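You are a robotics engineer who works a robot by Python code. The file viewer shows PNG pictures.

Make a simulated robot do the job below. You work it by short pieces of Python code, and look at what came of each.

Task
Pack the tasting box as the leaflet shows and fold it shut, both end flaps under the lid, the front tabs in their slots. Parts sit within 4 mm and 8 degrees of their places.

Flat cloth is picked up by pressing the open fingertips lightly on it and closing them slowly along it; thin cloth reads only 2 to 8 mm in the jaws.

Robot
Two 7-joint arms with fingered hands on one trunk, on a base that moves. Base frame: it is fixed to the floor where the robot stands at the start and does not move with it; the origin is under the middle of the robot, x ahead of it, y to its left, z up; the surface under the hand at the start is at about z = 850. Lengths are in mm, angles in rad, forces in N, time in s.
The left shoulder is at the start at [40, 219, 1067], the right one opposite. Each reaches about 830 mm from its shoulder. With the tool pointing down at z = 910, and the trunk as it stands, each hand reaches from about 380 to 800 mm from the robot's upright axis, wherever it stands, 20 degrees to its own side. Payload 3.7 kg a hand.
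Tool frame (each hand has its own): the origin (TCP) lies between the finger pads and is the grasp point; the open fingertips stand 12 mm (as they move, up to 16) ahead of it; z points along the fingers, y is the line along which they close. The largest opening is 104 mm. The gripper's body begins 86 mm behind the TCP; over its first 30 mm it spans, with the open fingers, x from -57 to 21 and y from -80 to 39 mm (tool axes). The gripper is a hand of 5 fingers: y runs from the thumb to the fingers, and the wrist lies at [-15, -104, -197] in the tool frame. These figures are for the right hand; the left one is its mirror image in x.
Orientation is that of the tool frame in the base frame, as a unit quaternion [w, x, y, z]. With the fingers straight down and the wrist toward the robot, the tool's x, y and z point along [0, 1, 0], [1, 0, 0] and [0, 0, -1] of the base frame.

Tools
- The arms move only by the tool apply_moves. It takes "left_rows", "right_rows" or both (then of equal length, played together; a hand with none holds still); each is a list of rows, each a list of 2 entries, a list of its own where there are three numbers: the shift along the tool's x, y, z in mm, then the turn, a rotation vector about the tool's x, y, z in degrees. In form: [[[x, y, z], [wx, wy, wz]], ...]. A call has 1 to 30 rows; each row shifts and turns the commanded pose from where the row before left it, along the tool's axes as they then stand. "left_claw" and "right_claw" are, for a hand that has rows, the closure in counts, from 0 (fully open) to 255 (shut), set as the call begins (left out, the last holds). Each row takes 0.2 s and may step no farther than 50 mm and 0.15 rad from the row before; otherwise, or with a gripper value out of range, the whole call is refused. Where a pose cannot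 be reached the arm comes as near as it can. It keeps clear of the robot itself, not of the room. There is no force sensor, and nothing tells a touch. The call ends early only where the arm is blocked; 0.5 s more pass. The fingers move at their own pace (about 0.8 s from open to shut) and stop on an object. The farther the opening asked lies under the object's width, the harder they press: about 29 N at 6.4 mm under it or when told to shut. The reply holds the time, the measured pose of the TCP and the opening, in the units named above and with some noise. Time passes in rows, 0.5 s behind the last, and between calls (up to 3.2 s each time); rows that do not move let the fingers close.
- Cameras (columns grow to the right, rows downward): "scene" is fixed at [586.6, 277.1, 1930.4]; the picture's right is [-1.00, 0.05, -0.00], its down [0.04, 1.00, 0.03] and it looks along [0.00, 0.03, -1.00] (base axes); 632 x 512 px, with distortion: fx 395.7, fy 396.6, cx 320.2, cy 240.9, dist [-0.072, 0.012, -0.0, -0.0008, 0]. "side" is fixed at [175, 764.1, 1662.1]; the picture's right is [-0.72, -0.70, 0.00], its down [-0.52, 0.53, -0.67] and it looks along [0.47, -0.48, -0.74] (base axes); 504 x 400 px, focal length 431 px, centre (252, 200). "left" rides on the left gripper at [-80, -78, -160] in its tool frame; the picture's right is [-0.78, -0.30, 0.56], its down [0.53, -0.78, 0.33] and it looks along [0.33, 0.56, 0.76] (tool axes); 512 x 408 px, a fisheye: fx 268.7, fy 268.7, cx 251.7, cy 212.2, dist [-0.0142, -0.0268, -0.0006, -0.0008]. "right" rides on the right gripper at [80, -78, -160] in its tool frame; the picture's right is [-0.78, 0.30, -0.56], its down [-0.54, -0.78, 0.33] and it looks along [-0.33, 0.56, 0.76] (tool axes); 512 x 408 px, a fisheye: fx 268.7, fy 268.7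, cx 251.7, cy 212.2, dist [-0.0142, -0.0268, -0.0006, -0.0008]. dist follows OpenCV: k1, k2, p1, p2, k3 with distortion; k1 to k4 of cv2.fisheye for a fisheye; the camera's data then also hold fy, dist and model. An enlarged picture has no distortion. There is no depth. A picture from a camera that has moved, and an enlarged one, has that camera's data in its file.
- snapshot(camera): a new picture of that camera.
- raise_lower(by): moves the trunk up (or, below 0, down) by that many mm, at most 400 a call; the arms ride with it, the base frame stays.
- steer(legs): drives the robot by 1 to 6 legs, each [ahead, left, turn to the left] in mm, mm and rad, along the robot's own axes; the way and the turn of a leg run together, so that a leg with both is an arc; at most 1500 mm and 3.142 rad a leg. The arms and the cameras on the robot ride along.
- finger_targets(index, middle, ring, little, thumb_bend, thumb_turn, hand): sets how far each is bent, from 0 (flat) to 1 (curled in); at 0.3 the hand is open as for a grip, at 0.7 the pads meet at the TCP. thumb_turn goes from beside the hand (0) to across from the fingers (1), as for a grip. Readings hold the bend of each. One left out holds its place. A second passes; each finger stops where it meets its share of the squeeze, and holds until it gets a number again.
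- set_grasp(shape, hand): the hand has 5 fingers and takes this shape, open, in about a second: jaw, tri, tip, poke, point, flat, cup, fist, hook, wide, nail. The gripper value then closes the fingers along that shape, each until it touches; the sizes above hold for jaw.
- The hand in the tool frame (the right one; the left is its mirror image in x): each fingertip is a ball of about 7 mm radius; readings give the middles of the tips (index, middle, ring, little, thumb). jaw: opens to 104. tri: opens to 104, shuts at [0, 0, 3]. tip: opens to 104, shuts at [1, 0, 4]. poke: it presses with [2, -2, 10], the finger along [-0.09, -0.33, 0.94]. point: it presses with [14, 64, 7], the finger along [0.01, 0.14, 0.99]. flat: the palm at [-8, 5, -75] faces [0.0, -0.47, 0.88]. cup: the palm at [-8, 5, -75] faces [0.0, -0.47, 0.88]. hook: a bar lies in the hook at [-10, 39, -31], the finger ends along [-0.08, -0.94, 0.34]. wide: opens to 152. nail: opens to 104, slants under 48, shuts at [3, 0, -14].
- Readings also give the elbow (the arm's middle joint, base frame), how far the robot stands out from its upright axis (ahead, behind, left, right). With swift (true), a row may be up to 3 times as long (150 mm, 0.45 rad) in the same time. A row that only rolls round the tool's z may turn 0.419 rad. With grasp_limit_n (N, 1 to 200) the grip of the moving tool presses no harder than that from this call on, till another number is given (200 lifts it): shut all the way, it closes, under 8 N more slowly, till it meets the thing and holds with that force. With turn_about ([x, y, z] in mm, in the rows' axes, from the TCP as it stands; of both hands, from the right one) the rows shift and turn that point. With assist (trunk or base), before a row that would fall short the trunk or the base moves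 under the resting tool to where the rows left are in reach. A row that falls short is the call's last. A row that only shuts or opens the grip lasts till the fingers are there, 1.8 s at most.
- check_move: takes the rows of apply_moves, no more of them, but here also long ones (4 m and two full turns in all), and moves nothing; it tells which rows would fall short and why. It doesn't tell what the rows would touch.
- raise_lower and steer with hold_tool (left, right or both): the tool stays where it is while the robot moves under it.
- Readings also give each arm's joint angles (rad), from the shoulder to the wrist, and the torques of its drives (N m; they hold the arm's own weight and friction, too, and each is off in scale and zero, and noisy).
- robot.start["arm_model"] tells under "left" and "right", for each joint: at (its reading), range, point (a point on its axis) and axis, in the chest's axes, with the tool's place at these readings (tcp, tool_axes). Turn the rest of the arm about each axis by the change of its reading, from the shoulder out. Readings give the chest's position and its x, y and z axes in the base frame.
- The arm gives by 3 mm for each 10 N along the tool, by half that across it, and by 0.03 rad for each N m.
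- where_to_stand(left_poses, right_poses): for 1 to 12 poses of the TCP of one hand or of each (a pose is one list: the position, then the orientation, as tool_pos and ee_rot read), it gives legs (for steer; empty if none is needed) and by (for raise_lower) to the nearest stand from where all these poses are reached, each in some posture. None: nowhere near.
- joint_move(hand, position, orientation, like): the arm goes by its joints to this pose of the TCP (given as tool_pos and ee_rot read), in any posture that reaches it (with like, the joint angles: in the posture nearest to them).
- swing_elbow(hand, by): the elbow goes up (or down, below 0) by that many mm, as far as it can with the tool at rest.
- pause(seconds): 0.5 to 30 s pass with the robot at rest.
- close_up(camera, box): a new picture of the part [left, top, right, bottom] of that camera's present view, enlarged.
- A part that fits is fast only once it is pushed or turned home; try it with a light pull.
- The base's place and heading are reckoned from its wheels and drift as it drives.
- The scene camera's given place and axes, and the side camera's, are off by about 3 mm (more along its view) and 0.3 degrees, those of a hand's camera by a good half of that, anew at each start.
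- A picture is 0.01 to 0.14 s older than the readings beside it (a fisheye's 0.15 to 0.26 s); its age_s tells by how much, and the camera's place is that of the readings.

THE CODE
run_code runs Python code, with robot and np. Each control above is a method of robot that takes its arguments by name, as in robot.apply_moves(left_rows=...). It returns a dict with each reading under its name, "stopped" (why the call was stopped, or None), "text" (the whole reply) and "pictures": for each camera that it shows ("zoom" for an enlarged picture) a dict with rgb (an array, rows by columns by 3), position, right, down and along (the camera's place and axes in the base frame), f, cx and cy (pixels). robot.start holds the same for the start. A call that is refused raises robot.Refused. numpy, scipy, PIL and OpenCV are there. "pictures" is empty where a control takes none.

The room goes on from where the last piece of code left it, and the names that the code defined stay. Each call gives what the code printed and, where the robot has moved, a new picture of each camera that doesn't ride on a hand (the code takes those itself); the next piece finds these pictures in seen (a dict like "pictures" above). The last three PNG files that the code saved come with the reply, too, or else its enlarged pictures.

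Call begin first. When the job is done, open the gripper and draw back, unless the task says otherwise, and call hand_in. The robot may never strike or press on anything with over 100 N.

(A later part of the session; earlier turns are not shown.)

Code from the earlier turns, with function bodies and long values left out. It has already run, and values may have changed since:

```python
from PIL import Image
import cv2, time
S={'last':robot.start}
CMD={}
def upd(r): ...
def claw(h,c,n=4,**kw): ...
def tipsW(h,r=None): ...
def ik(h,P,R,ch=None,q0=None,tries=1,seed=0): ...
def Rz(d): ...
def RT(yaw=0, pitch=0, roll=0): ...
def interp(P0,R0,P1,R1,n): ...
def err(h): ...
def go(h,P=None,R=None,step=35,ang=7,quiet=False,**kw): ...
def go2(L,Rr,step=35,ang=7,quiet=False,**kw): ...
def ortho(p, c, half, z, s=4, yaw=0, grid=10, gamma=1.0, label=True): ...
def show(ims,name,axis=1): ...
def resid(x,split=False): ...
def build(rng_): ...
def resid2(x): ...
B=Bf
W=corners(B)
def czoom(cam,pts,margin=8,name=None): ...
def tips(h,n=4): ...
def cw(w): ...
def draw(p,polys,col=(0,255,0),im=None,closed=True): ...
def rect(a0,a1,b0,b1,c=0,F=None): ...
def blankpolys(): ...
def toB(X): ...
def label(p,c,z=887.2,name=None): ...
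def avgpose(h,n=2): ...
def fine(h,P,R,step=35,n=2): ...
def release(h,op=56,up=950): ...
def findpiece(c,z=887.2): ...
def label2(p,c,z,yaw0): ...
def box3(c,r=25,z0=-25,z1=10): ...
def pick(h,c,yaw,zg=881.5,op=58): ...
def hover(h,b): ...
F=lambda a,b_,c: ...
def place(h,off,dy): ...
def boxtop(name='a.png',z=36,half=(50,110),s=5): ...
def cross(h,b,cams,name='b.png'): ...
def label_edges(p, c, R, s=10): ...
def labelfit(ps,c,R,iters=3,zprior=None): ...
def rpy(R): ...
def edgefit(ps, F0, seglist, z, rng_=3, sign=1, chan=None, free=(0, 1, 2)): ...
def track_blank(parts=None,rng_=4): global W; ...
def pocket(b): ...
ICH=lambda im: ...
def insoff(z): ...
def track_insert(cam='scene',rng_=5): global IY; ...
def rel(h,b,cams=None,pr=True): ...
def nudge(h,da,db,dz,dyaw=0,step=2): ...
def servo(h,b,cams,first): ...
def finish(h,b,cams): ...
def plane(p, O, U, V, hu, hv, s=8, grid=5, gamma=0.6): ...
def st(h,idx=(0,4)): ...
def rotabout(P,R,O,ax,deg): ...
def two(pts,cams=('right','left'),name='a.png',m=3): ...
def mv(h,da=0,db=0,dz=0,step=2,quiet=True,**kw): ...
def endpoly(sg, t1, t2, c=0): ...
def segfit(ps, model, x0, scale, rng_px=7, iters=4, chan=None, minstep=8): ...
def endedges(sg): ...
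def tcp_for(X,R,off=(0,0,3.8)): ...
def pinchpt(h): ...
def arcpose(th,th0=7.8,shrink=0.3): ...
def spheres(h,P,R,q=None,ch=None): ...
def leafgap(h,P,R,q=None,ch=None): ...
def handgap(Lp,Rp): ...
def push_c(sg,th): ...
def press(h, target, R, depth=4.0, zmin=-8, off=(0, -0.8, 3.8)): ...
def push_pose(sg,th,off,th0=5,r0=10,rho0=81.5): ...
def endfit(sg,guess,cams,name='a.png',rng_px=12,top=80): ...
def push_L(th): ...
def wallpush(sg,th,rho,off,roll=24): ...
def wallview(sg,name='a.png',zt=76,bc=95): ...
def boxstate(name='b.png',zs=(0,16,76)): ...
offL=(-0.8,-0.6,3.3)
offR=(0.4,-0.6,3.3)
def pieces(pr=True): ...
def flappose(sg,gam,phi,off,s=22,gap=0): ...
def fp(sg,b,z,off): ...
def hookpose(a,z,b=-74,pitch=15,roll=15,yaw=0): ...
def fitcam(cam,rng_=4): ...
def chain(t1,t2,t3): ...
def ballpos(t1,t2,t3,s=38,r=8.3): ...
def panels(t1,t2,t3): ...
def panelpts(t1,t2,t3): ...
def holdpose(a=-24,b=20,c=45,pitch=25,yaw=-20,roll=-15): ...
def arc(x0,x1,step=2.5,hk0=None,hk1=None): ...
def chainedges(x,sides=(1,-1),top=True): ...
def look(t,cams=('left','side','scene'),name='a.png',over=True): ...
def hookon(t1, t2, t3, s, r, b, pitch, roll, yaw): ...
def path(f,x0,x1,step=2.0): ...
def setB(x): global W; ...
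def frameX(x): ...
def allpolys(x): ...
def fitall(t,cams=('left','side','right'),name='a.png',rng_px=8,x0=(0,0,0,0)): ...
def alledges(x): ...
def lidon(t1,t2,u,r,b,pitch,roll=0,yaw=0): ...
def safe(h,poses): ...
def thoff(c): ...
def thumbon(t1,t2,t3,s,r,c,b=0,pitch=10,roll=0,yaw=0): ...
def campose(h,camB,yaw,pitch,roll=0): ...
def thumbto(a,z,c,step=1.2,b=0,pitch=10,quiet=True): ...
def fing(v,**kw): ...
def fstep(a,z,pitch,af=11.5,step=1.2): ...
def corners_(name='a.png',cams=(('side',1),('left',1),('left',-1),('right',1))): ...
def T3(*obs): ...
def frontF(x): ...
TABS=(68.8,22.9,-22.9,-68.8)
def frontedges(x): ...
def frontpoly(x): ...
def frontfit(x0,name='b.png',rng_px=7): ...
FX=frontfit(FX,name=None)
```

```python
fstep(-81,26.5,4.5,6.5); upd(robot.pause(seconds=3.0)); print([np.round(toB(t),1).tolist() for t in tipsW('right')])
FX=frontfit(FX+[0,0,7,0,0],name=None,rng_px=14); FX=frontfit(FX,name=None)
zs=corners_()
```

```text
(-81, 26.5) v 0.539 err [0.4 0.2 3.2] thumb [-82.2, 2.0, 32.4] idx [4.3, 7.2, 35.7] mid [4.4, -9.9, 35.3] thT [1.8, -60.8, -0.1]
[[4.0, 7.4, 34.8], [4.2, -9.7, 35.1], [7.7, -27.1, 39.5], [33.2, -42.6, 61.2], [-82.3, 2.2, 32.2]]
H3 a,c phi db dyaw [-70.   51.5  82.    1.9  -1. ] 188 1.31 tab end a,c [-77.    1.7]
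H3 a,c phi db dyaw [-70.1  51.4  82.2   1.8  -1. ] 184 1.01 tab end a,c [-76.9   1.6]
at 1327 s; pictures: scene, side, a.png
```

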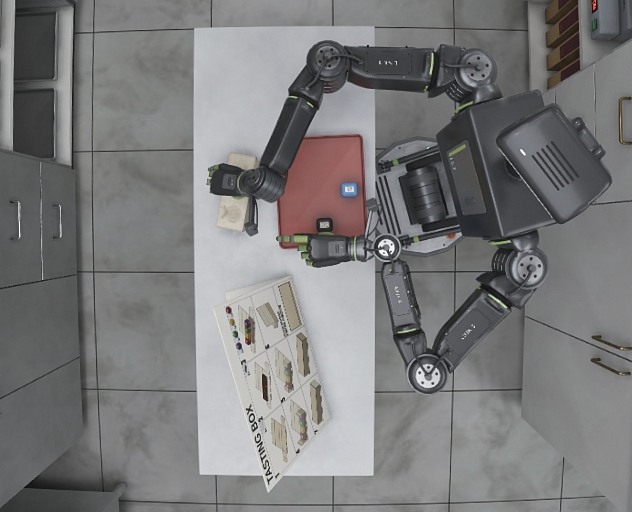

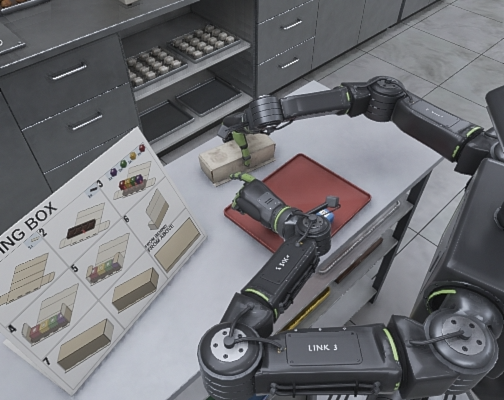

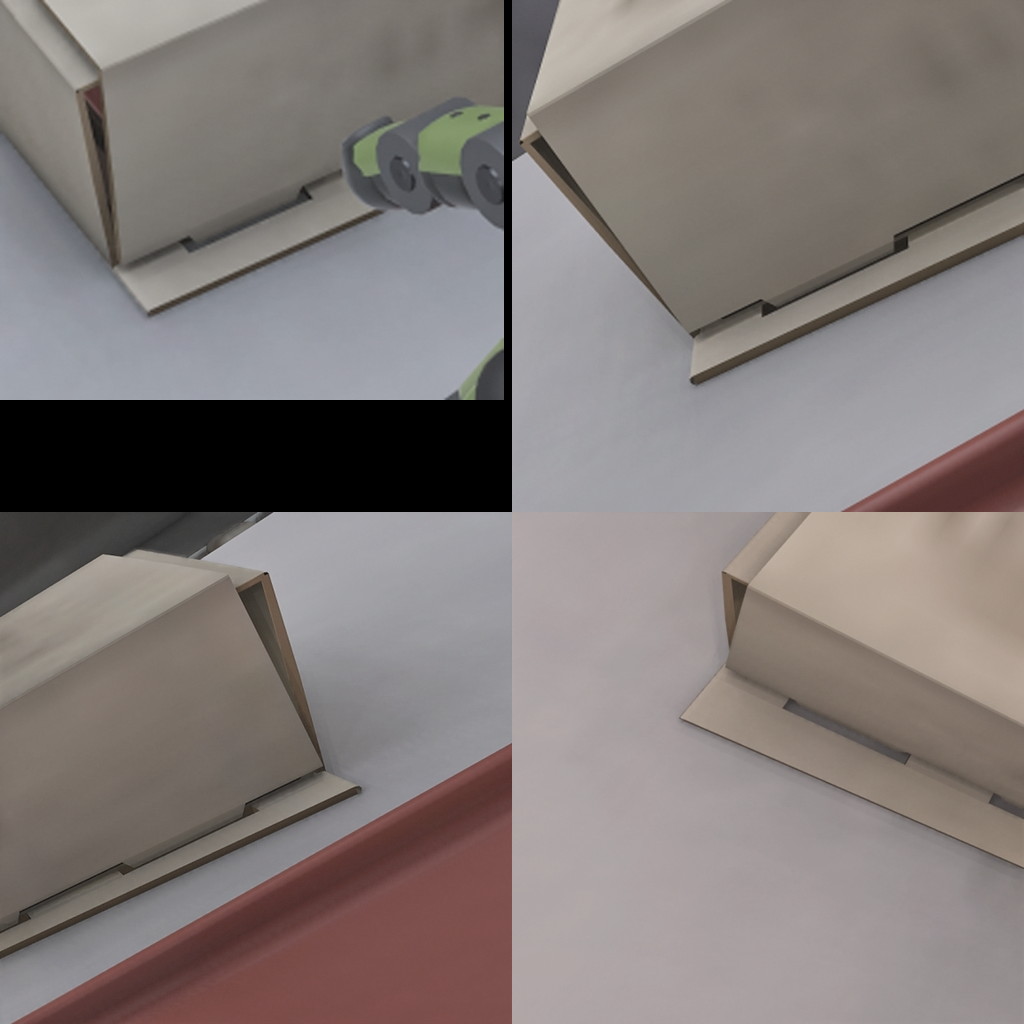

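```python
FX=frontfit((-73,51,90,1.8,-1),name=None,rng_px=10); FX=frontfit(FX,name=None,rng_px=5)
def tabviews(name='a.png',da=-3):
    zs=[czoom(c,rect(-84+da,-64+da,b0,b1,-2)+rect(-84+da,-64+da,b0,b1,10),1) for c,b0,b1 in (('side',52,100),('left',52,100),('left',-100,-52),('right',52,100))]
    im=[(255*(np.asarray(z['rgb'])/255.)**0.7).astype(np.uint8) for z in zs]; im=[np.pad(i,((0,512-i.shape[0]),(0,512-i.shape[1]),(0,0))) for i in im]
    Image.fromarray(np.concatenate([np.concatenate(im[i:i+2],1) for i in (0,2)],0)).save(name); return zs
z0=tabviews('b.png')
for k in range(3):
    mv('right',dz=-1.5,step=0.8); print(err('right')[0],[np.round(toB(t),1).tolist() for t in tipsW('right')[[4,0,1]]],S['last']['right_joint torques'][:4])
upd(robot.pause(seconds=1.5))
FX=frontfit(FX+[0,-1.5,0,0,0],name=None,rng_px=8); FX=frontfit(FX,name=None,rng_px=5)
z1=tabviews('a.png')
```

```text
H3 a,c phi db dyaw [-70.1  51.4  82.2   1.8  -1. ] 184 1.02 tab end a,c [-76.9   1.6]
H3 a,c phi db dyaw [-70.7  51.5  83.    1.7  -0.9] 180 0.98 tab end a,c [-76.8   1.5]
[0.3 0.7 4.2] [[-82.4, 2.4, 31.8], [4.0, 7.6, 34.5], [4.2, -9.5, 34.8]] [16.66, -2.45, 3.49, 1.63]
[ 0.  -1.1  4.7] [[-81.3, -1.4, 31.2], [4.1, 5.8, 33.5], [4.3, -11.3, 33.8]] [15.22, -2.67, 3.02, 1.81]
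[ 0.1 -1.   5.9] [[-81.2, -1.3, 30.9], [4.2, 5.9, 33.2], [4.4, -11.2, 33.5]] [14.0, -2.86, 2.26, 1.57]
H3 a,c phi db dyaw [-68.6  51.   80.    2.4  -0.9] 183 0.76 tab end a,c [-77.4   1.5]
H3 a,c phi db dyaw [-67.2  50.7  78.3   2.5  -0.9] 175 0.54 tab end a,c [-77.4   1.5]
at 1330 s; pictures: scene, side, b.png, a.png
```

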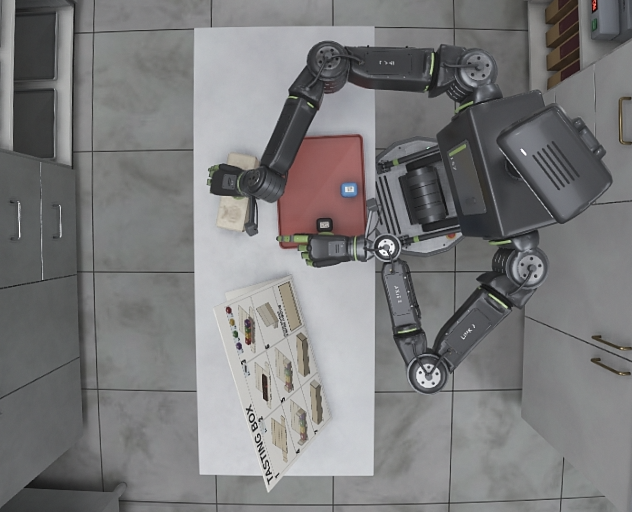

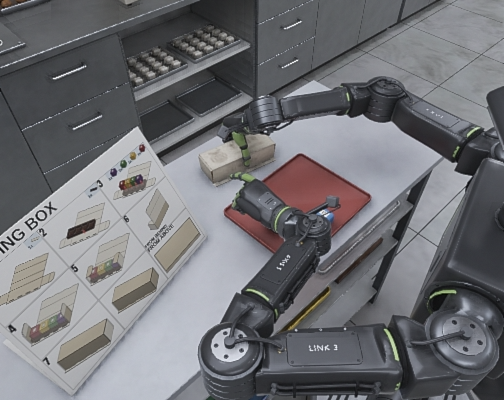

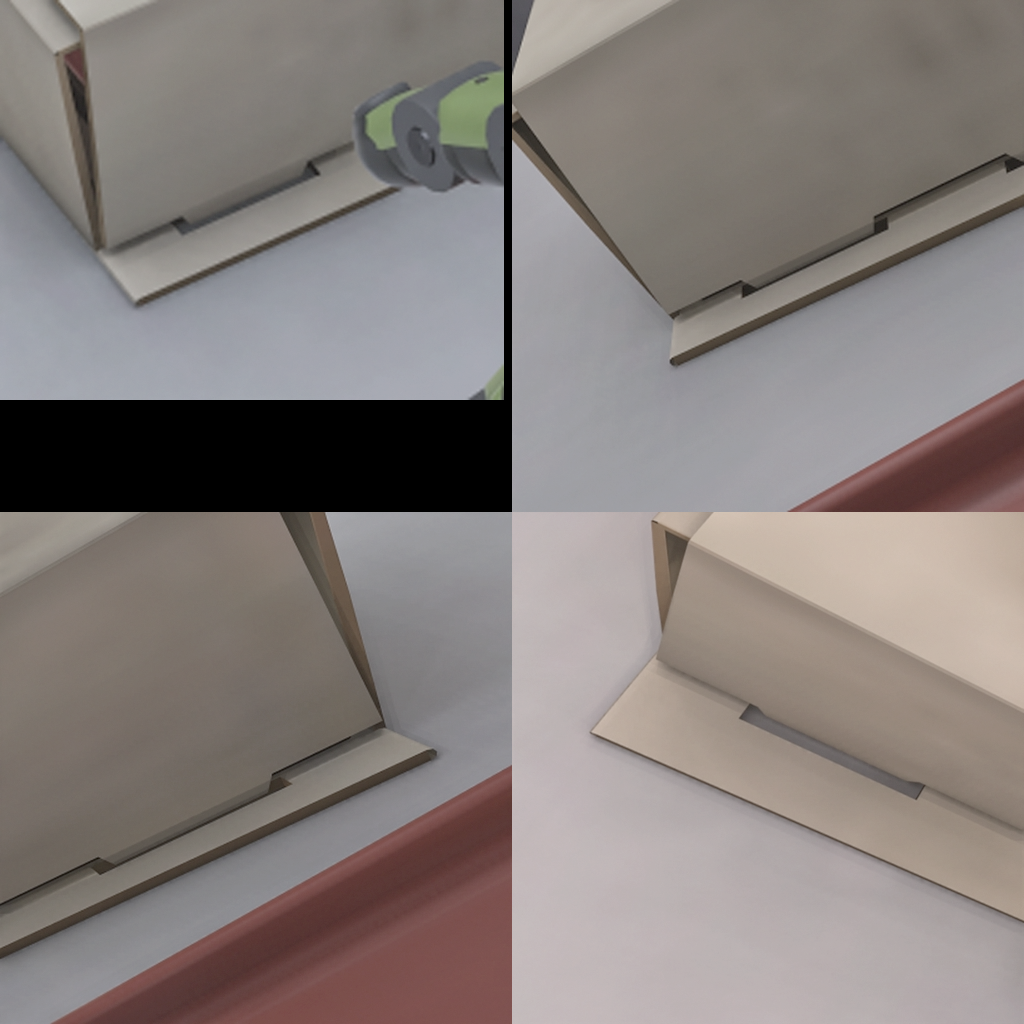

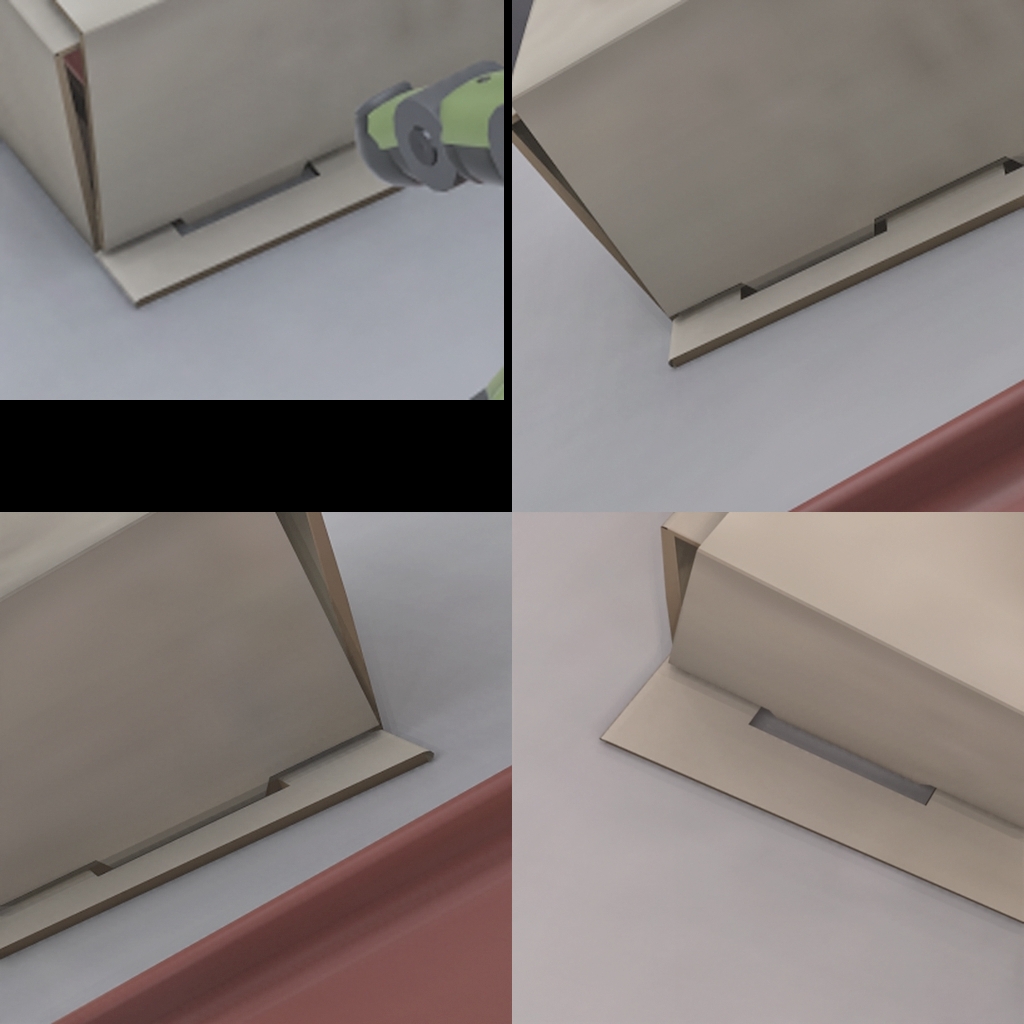

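```python
mv('right',dz=1.0,step=1); V=0.539
def ease(dv):
    global V
    V+=dv; upd(robot.finger_targets(hand='right',index=V-0.004,middle=V,ring=V,little=0.3)); upd(robot.pause(seconds=0.7))
    print('V %.3f'%V,err('right')[0],[np.round(toB(t),1).tolist() for t in tipsW('right')[[4,0,1]]],S['last']['right_bend'],S['last']['right_joint torques'][:4])
ease(-0.012); z0=tabviews('b.png')
ease(-0.010); z1=tabviews('a.png')
```

```text
V 0.527 [-0.4 -0.6  2. ] [[-80.5, -0.6, 27.6], [8.0, 5.9, 32.4], [8.6, -10.6, 31.0]] [0.52, 0.53, 0.52, 0.3, 0.38, 0.99] [17.62, -0.94, 3.9, 1.9]
V 0.517 [-0.4 -0.5  2. ] [[-80.6, -0.5, 27.6], [9.2, 5.2, 31.6], [9.5, -12.0, 31.3]] [0.51, 0.51, 0.51, 0.3, 0.38, 0.99] [17.9, -1.01, 3.89, 1.51]
at 1333 s; pictures: scene, side, b.png, a.png
```

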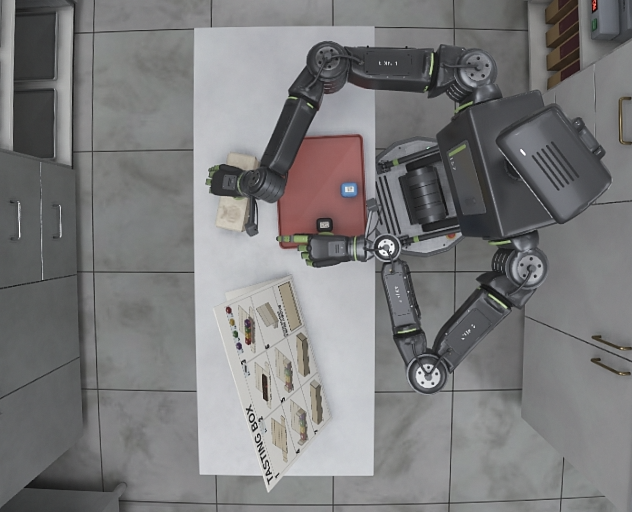

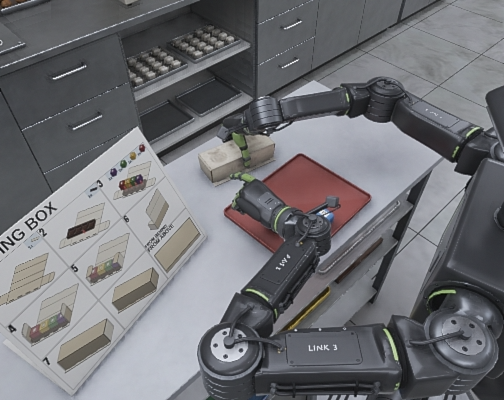

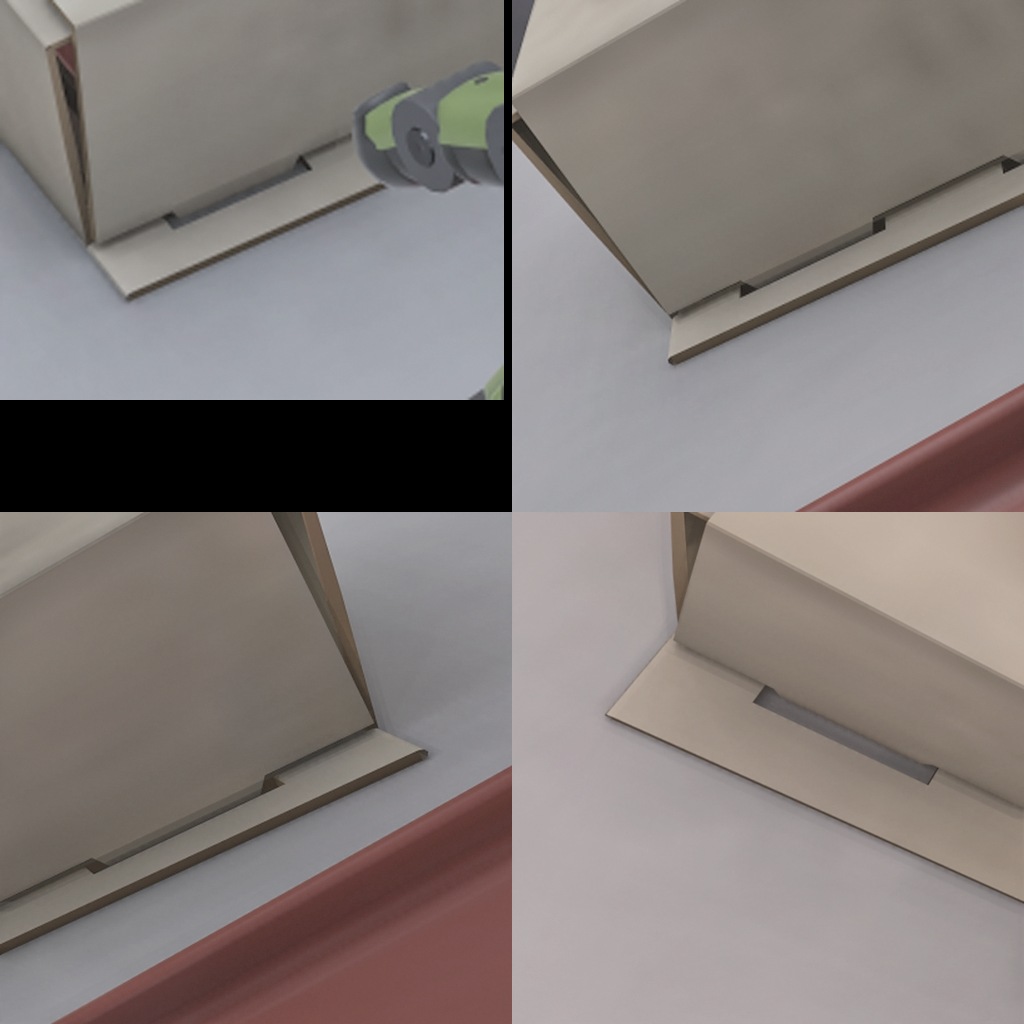

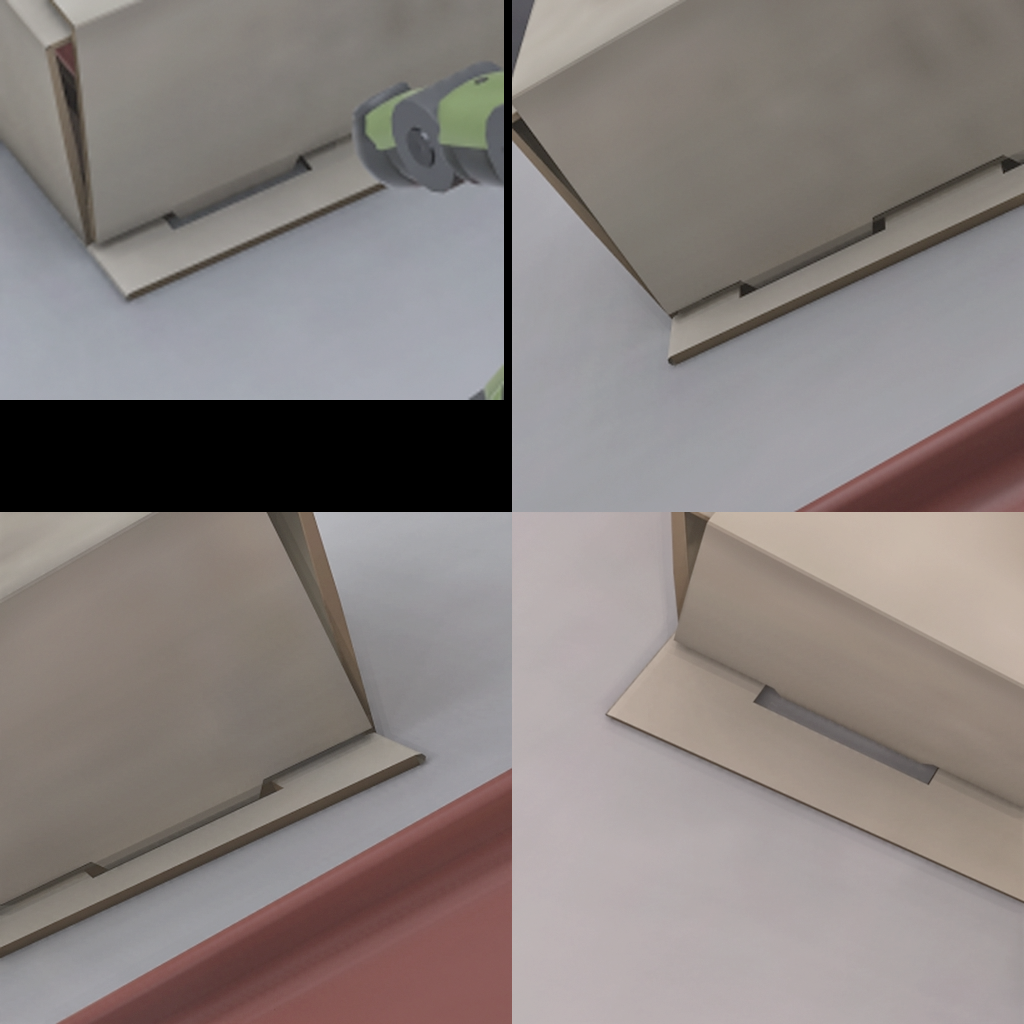

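```python
LIP2=[(0,-1,-81.0,(-90,90)),(1,1,95,(-79,-72)),(1,-1,-95,(-79,-72))]
z=czoom('scene',rect(-90,-55,-105,105),4)
x,n,m=edgefit([z],((B['x'],B['y']),B['yaw']),LIP2,B['z'],6); print(x,n,m); setB(x)
def tabortho(b=68.8,cams=('left','side','right'),name='a.png',s=24,hb=30):
    ims=[]
    for c in cams:
        p=czoom(c,rect(-84,-60,b-hb,b+hb,0),1); v=toB(p['position'])-[-70,b,0]
        print(c,'da/dc %.2f db/dc %.2f'%(-v[0]/v[2],-v[1]/v[2]))
        im=ortho(p,W(-72,b),(11,hb),B['z'],s=s,yaw=B['yaw'],grid=0,gamma=0.7)
        for a in range(-82,-61,1):
            y=int((11-(a+72))*s); cv2.line(im,(0,y),(14 if a%5==0 else 7,y),(255,0,0),1)
            if a%5==0: cv2.putText(im,str(a),(16,y+4),cv2.FONT_HERSHEY_SIMPLEX,0.4,(255,0,0),1)
        ims.append(im)
    show(ims,name,0)
tabortho(s=18)
```

```text
[ 1.9 -0.1 -1. ] 24 1.6068075317562105
B [841.3 157.9 -13.5]
left da/dc 2.00 db/dc 0.55
side da/dc 0.89 db/dc -0.45
right da/dc 0.24 db/dc -0.04
at 1333 s; pictures: a.png
```

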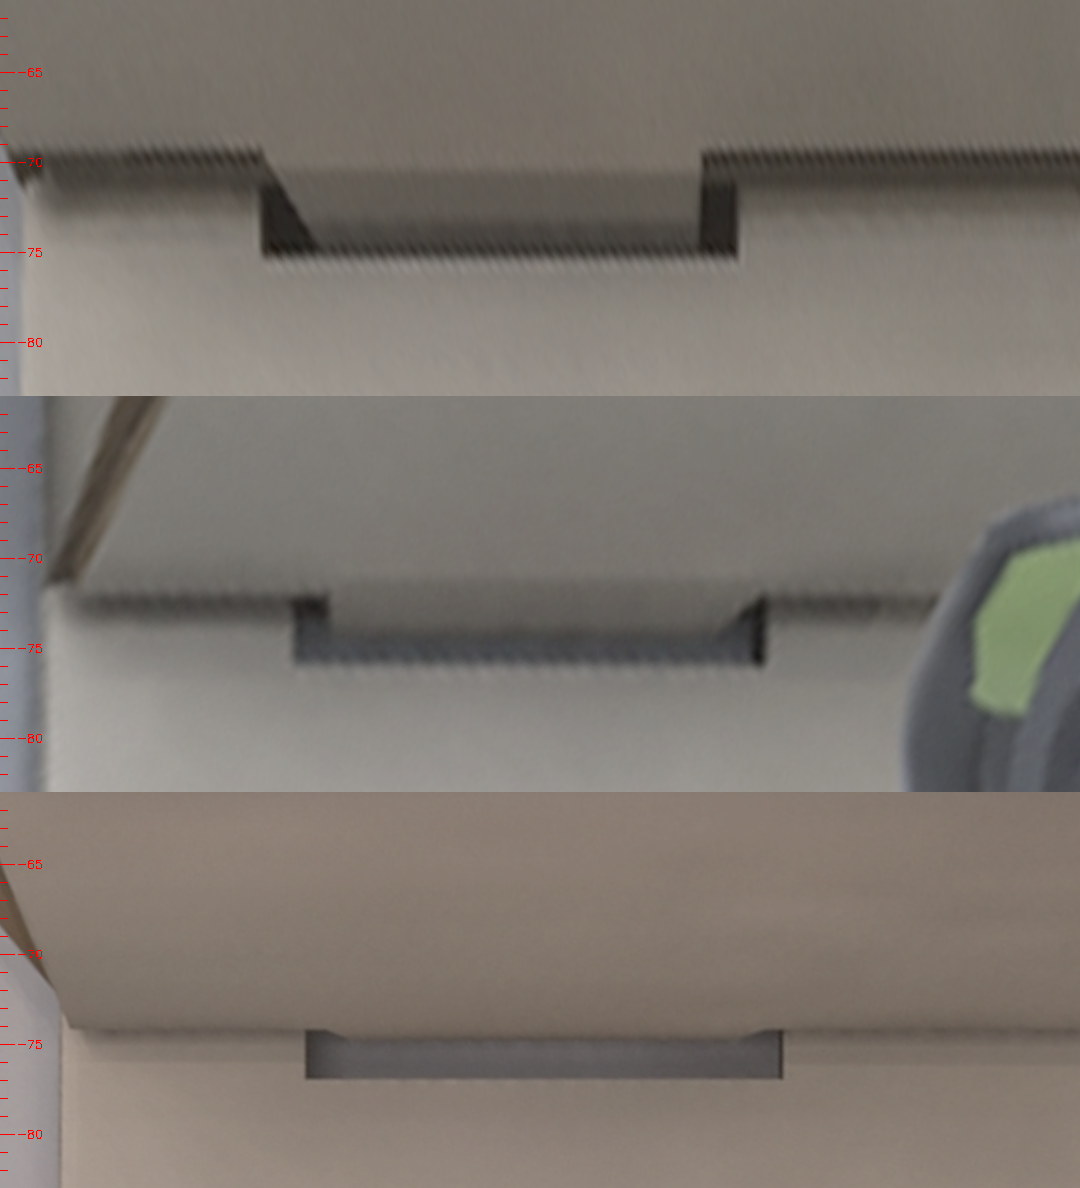

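```python
setB((-4.2,0,0))
def strip(b=68.8,cams=('left','right'),s=12,hb=20):
    ims=[]
    for c in cams:
        p=czoom(c,rect(-84,-60,b-hb,b+hb,0),1); ims.append(ortho(p,W(-70,b),(8,hb),B['z'],s=s,yaw=B['yaw'],grid=0,gamma=0.7))
    return np.concatenate(ims,1)
rows=[strip()]
for k in range(4):
    V-=0.014; upd(robot.finger_targets(hand='right',index=V-0.004,middle=V,ring=V,little=0.3))
    mv('right',da=-1.2,dz=-0.6,step=0.7); upd(robot.pause(seconds=0.7))
    print('V %.3f'%V,err('right')[0],[np.round(toB(t),1).tolist() for t in tipsW('right')[[4,0,1]]],S['last']['right_fingertips'][4]); rows.append(strip())
show(rows,'a.png',0)
```

```text
B [837.2 158.9 -13.5]
V 0.503 [-1.1  0.4  1.4] [[-80.3, -1.1, 26.4], [11.6, 5.9, 29.8], [10.7, -10.5, 29.8]] [0.2, -58.6, 0.3]
V 0.489 [-0.6 -0.2  3.3] [[-80.9, -1.5, 27.7], [12.3, 6.0, 31.7], [13.4, -10.7, 30.4]] [0.2, -58.6, 0.3]
V 0.475 [ 0.4 -1.3  2.1] [[-80.9, -2.4, 25.9], [14.9, 4.5, 29.5], [14.3, -12.5, 29.6]] [0.2, -58.6, 0.3]
V 0.461 [0.3 0.2 2.5] [[-82.5, -0.9, 25.7], [15.7, 6.3, 29.8], [13.4, -10.5, 29.2]] [0.2, -58.6, 0.3]
at 1342 s; pictures: scene, side, a.png
```

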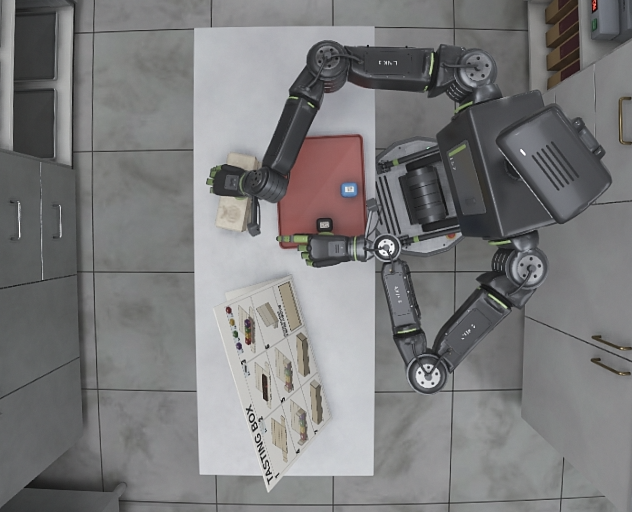

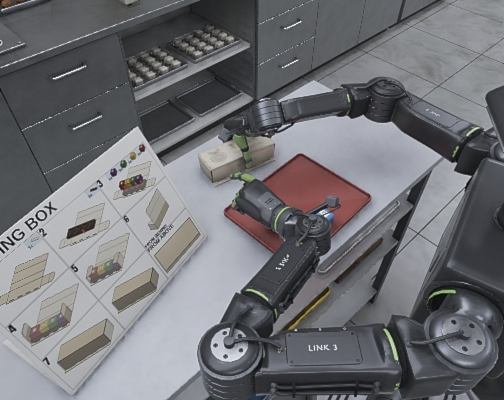

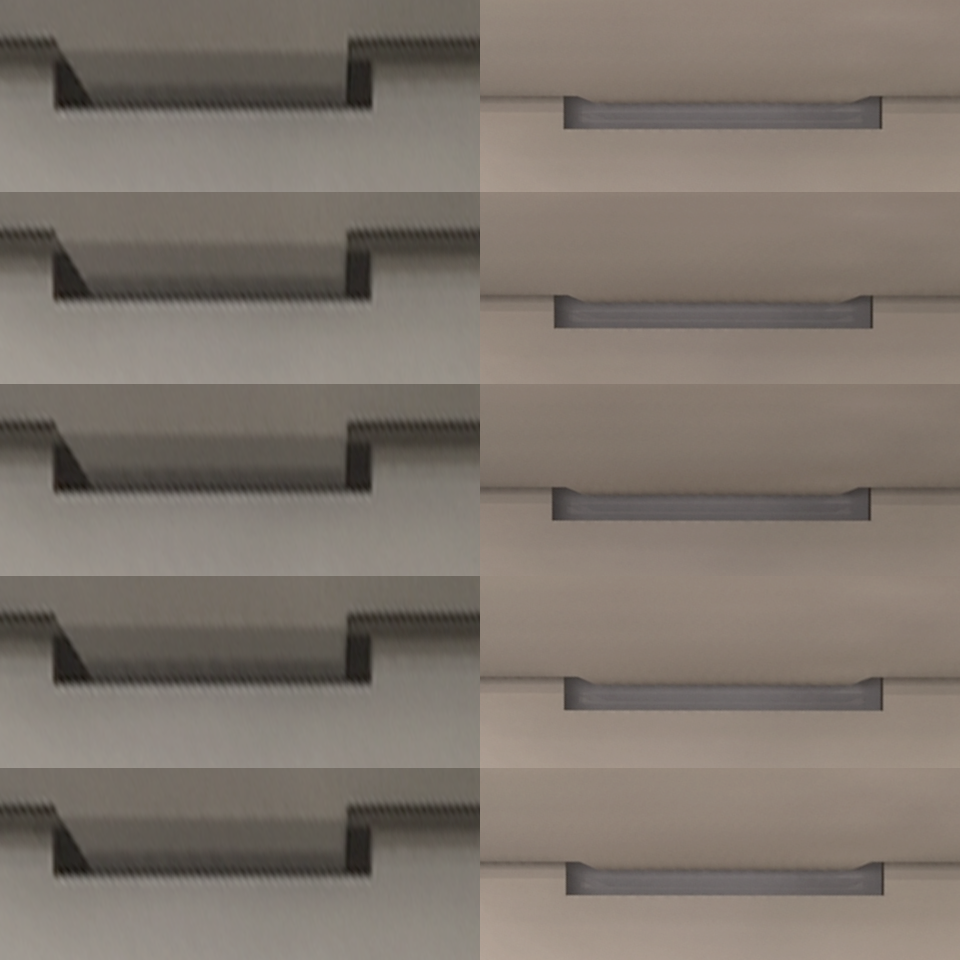

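```python
upd(robot.finger_targets(hand='right',index=0.33,middle=0.33,ring=0.33,little=0.3))
mv('right',da=-7,step=2); print([np.round(toB(t),1).tolist() for t in tipsW('right')])
mv('right',dz=30,step=4); mv('right',dz=60,step=15)
go('right',[720,-40,1000],RT(10,10,5),step=25,quiet=True); claw('right',0,4); upd(robot.pause(seconds=2.0))
pts=rect(-85,8,-103,103)+rect(-75,8,-103,103,52)
ps=[czoom(c,pts,4) for c in ('left','right','side','scene')]
im=[np.pad(np.asarray(p['rgb']).astype(np.uint8),((0,512-p['rgb'].shape[0]),(0,632-p['rgb'].shape[1]),(0,0))) for p in ps]
Image.fromarray(np.concatenate([np.concatenate(im[i:i+2],1) for i in (0,2)],0)).save('a.png')
```

```text
[[21.9, 5.9, 29.7], [23.4, -10.7, 29.6], [24.4, -27.7, 33.9], [24.0, -42.9, 54.0], [-90.1, -1.7, 25.0]]
at 1353 s; pictures: scene, side, a.png
```

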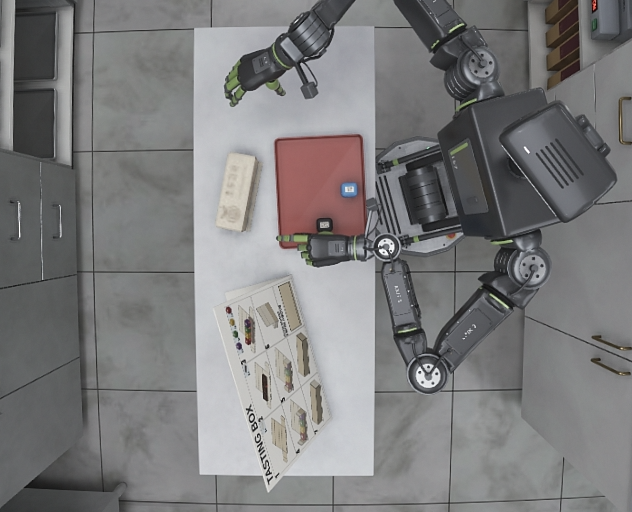

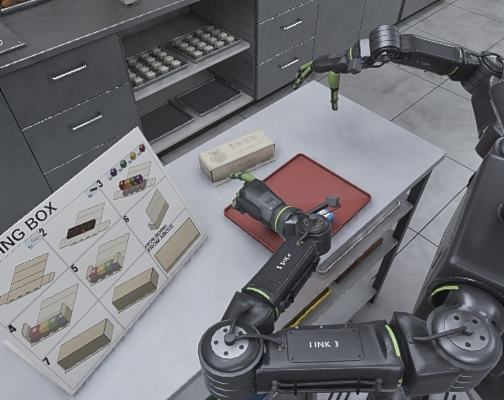

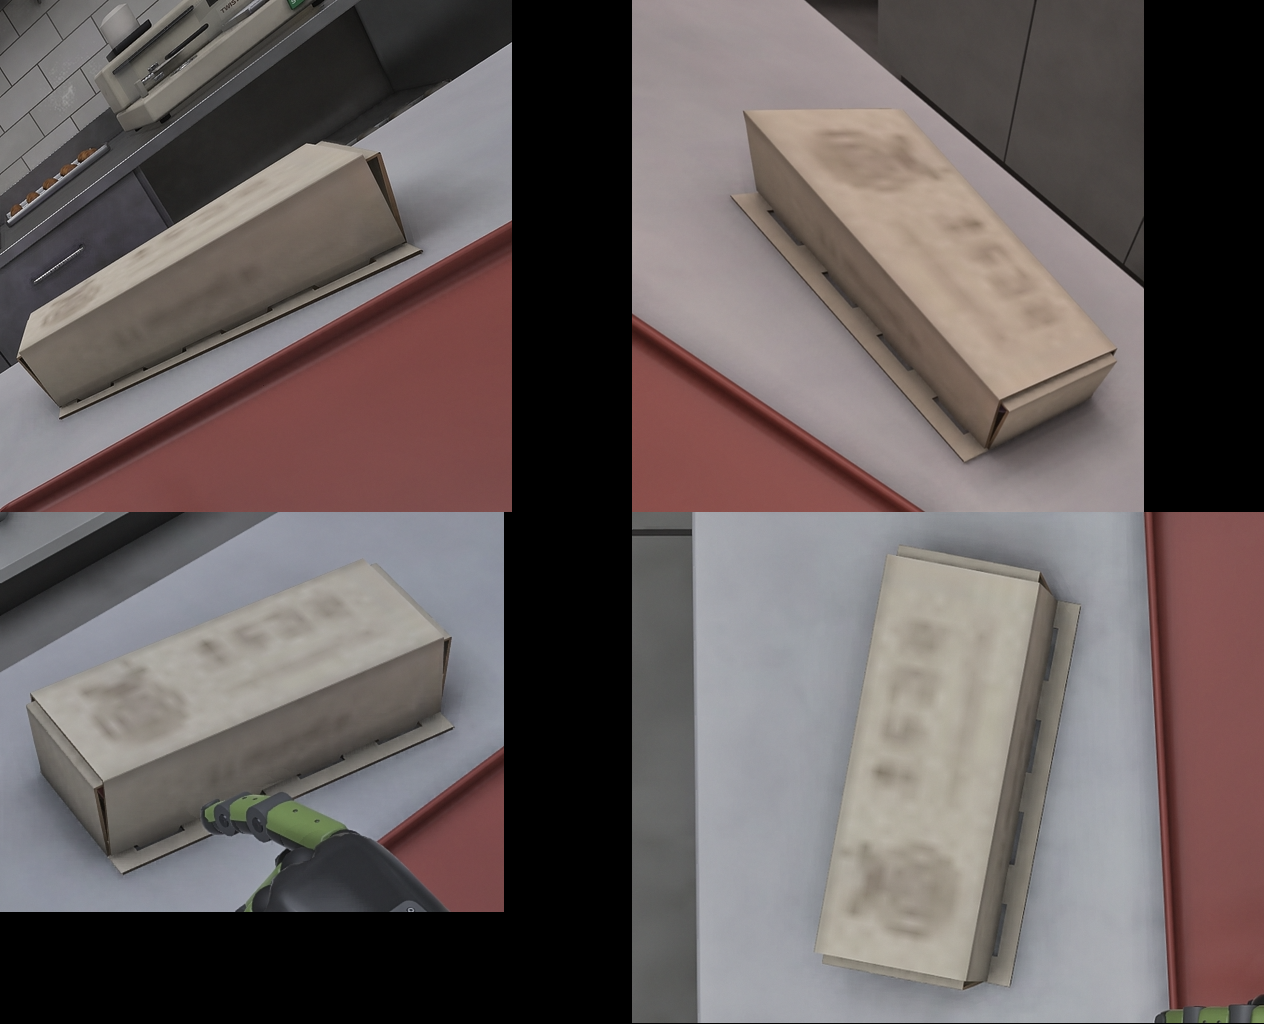

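```python
print(offL,offR)
def lidfit():
    z=czoom('scene',rect(-85,8,-103,103)+rect(-75,8,-103,103,52),4)
    TOP=[(0,1,3.0,(-90,90)),(1,1,95,(-65,-5)),(1,-1,-95,(-65,-5))]
    L=[(0,-1,-81.0,(-90,90)),(1,1,95,(-79,-73)),(1,-1,-95,(-79,-73))]
    print('lip',edgefit([z],((B['x'],B['y']),B['yaw']),L,B['z'],2.5,chan=lambda im:im[...,0]-0.8*im[...,2]))
    return z,edgefit([z],((B['x'],B['y']),B['yaw']),L,B['z'],2.5,chan=lambda im:im[...,0]-0.8*im[...,2])[0]
z,x=lidfit(); setB(x); z,x=lidfit(); setB(x)
def topview(name='a.png'):
    z=czoom('scene',rect(-85,8,-103,103)+rect(-75,8,-103,103,52),4)
    show([ortho(z,W(-35,0),(48,108),B['z']+48,s=6,yaw=B['yaw']),ortho(z,W(-75,0),(12,108),B['z'],s=6,yaw=B['yaw'])],name,0)
topview()
```

```text
(-0.8, -0.6, 3.3) (0.4, -0.6, 3.3)
lip (array([ 0.5, -0.2, -0.1]), 36, 0.04742937624773447)
B [837.7 158.5 -13.6]
lip (array([-0. , -0.1,  0. ]), 36, 0.018018491067870457)
B [837.6 158.4 -13.6]
at 1353 s; pictures: a.png
```

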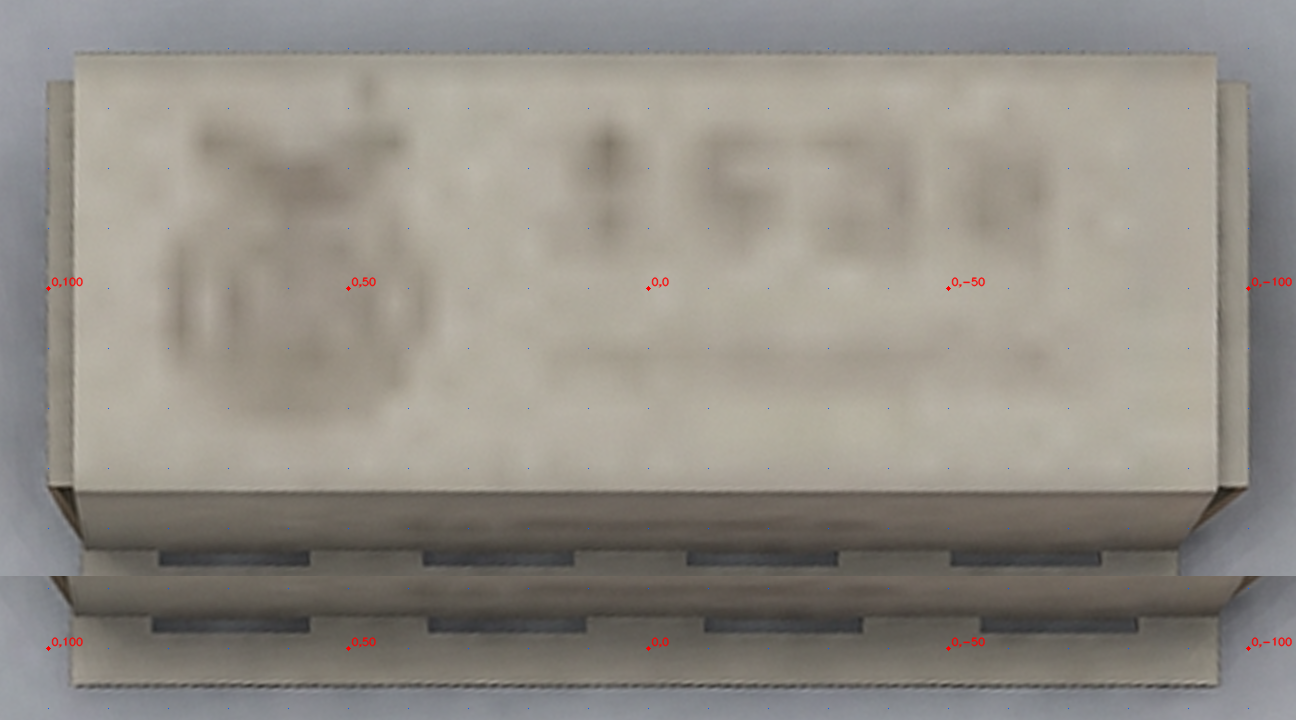

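```python
BY=B['yaw']
go('left',[640,290,1000],RT(-5,10,0),step=20,quiet=True)
upd(robot.set_grasp(shape='tip',hand='left')); upd(robot.set_grasp(shape='tip',hand='right'))
claw('left',cw(16),6); claw('right',cw(16),6)
for h in ('left','right'): print(h,S['last'][h+'_fingertips'],S['last'][h+'_gripper_width'])
def wp(sg,th,rho=37,roll=18,pitch=8,dz=0):
    t=np.radians(th); hh=7.8
    X=W(-34.2,sg*(95+rho*np.cos(t)+hh*np.sin(t)),-0.75+rho*np.sin(t)-hh*np.cos(t)+dz); R=RT(BY,pitch,-sg*roll); return tcp_for(X,R,offL if sg>0 else offR),R
for roll in (14,18,24):
    for dz in (0,70):
        Lp=wp(1,72,roll=roll,dz=dz); Rp=wp(-1,72,roll=roll,dz=dz); e,q,el=ik('left',*Lp)[0]
        print(roll,dz,round(e,1),'leaf',round(leafgap('left',*Lp,q)),'hands',round(handgap(wp(1,92,roll=roll),wp(-1,92,roll=roll))))
print(safe('left',[wp(1,72,dz=70),wp(1,72),wp(1,92)]),safe('right',[wp(-1,72,dz=70),wp(-1,72),wp(-1,92)]))
```

```text
left [[0.0, 13.2, 3.4], [9.1, -5.0, -47.9], [24.8, -7.8, -55.1], [37.2, -8.1, -62.6], [-0.1, -15.8, 3.1]] 14.4
right [[0.2, 13.7, 3.9], [-9.2, -2.9, -47.9], [-25.3, -7.2, -54.9], [-35.6, -7.8, -61.4], [0.7, -16.2, 3.4]] 13.1
14 0 0.0 leaf 16 hands 80
14 70 0.0 leaf 38 hands 80
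18 0 0.0 leaf 5 hands 105
18 70 0.0 leaf 26 hands 105
24 0 0.0 leaf -12 hands 143
24 70 0.0 leaf 10 hands 143
True True
at 1364 s; pictures: scene, side
```

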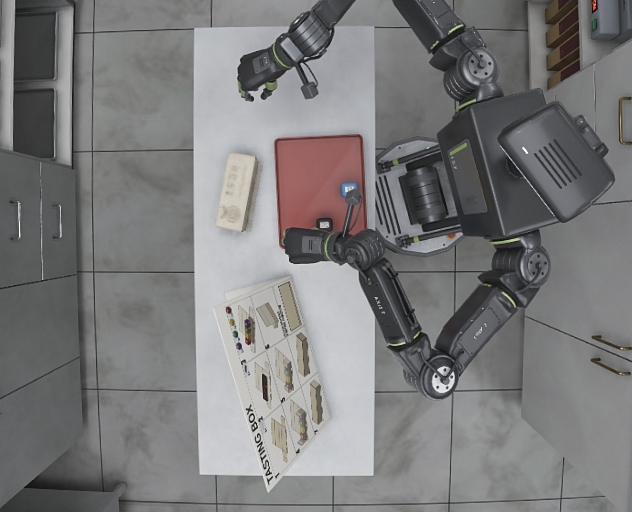

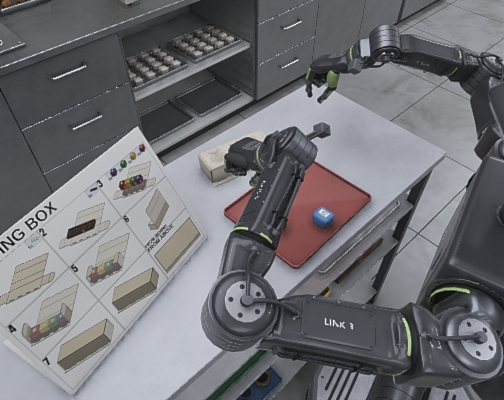

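```python
def wq(sg,th,dz=0): return wp(sg,th,39,12 if sg>0 else 16,0 if sg>0 else 5,dz)
for dz in (0,35,70):
    Lp=wq(1,74,dz); e,q,el=ik('left',*Lp)[0]; print(dz,round(e,1),'leaf',round(leafgap('left',*Lp,q)))
print('hands',handgap(wq(1,92),wq(-1,92)))
gaps=[]
for P,R in interp(*CMD['left'],*wq(1,74,70),8):
    e,q,el=ik('left',P,R)[0]; gaps.append(round(leafgap('left',P,R,q)))
print(gaps)
if min(gaps)>=20 and safe('left',[wq(1,74,70),wq(1,74),wq(1,92)]) and safe('right',[wq(-1,74,70),wq(-1,74),wq(-1,92)]):
    go2(wq(1,74,70),wq(-1,74,70),step=20,quiet=True); go2(wq(1,74,25),wq(-1,74,25),step=10,quiet=True); go2(wq(1,74),wq(-1,74),step=5)
    upd(robot.pause(seconds=0.5)); print(st('left')); print(st('right'))
    ps=[czoom('left',rect(-75,5,85,125,20)+rect(-75,5,85,125,70),3),czoom('right',rect(-75,5,-85,-125,20)+rect(-75,5,-85,-125,70),3),czoom('side',rect(-75,5,-125,125,20)+rect(-75,5,-125,125,70),3)]
    show([p['rgb'] for p in ps],'a.png')
```

```text
0 0.0 leaf 25
35 0.0 leaf 34
70 0.0 leaf 44
hands 80.84442381685474
[103, 88, 77, 72, 64, 62, 57, 44]
left at [832.8 277.4 887.5] err [ 0.9 -0.4 -1.3] [ 0.1 -0.2 -0.2]
right at [777.7  54.7 890.1] err [-0.1 -0.4  1.2] [ 0.3  0.2 -0.1]
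z 887.4 err [ 0.9 -0.2 -1.4] w 14.4 tipsT [[0.0, 13.2, 3.4], [-0.1, -15.8, 3.1]] tipsB [[-19.5, 114.0, 33.0], [-48.5, 114.0, 33.2]]
z 890.1 err [-0.1 -0.3  1.2] w 13.1 tipsT [[-0.2, 15.4, 4.1], [0.7, -16.2, 3.4]] tipsB [[-18.3, -113.9, 36.2], [-49.8, -113.2, 34.5]]
at 1371 s; pictures: scene, side, a.png
```

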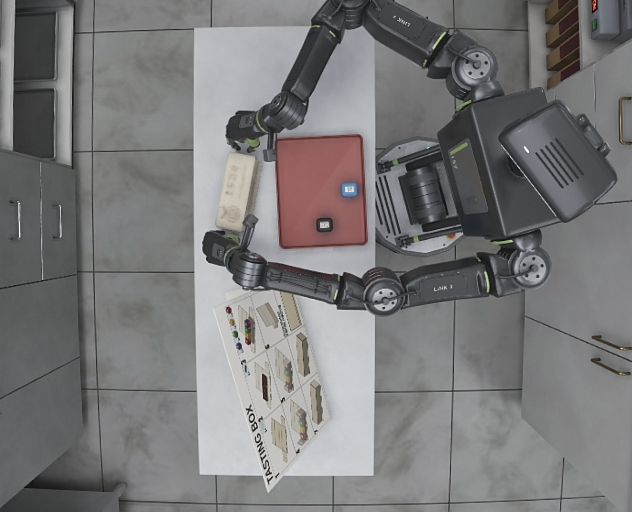

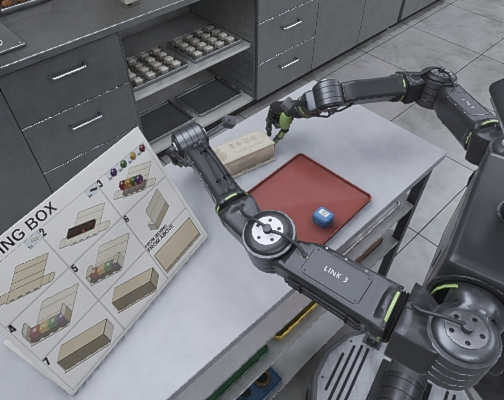

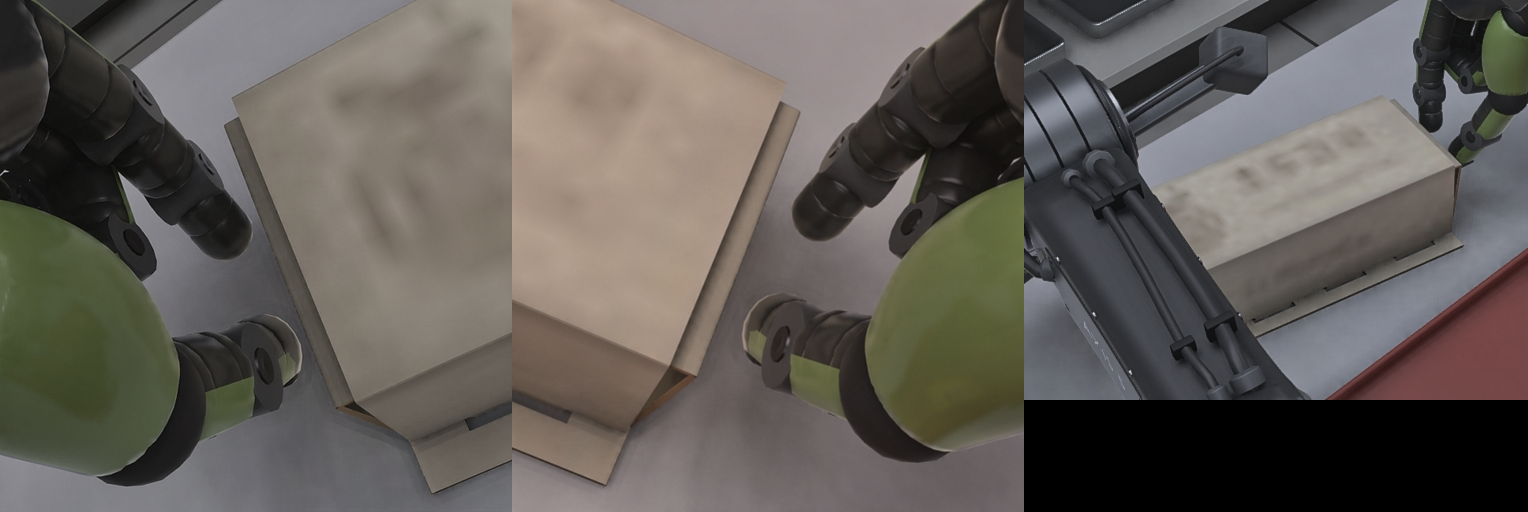

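```python
def ends(name='a.png'):
    ps=[czoom('left',rect(-82,5,85,115,20)+rect(-75,5,85,115,55),2),czoom('right',rect(-82,5,-85,-115,20)+rect(-75,5,-85,-115,55),2)]
    show([p['rgb'] for p in ps],name)
for th in (82,86,90):
    go2(wq(1,th),wq(-1,th),step=1.0,quiet=True)
upd(robot.pause(seconds=1.0)); print(st('left')); print(st('right')); ends()
```

```text
z 892.2 err [ 1.4  0.9 -0.3] w 14.7 tipsT [[-0.7, 10.7, 3.6], [0.5, -11.2, 2.2]] tipsB [[-21.7, 104.1, 37.7], [-43.6, 105.6, 38.7]]
z 895.0 err [ 0.9 -1.1  2.5] w 12.7 tipsT [[2.2, 8.4, 2.0], [0.0, -8.3, 0.3]] tipsB [[-24.2, -102.3, 43.2], [-41.0, -104.9, 42.9]]
at 1375 s; pictures: scene, side, a.png
```

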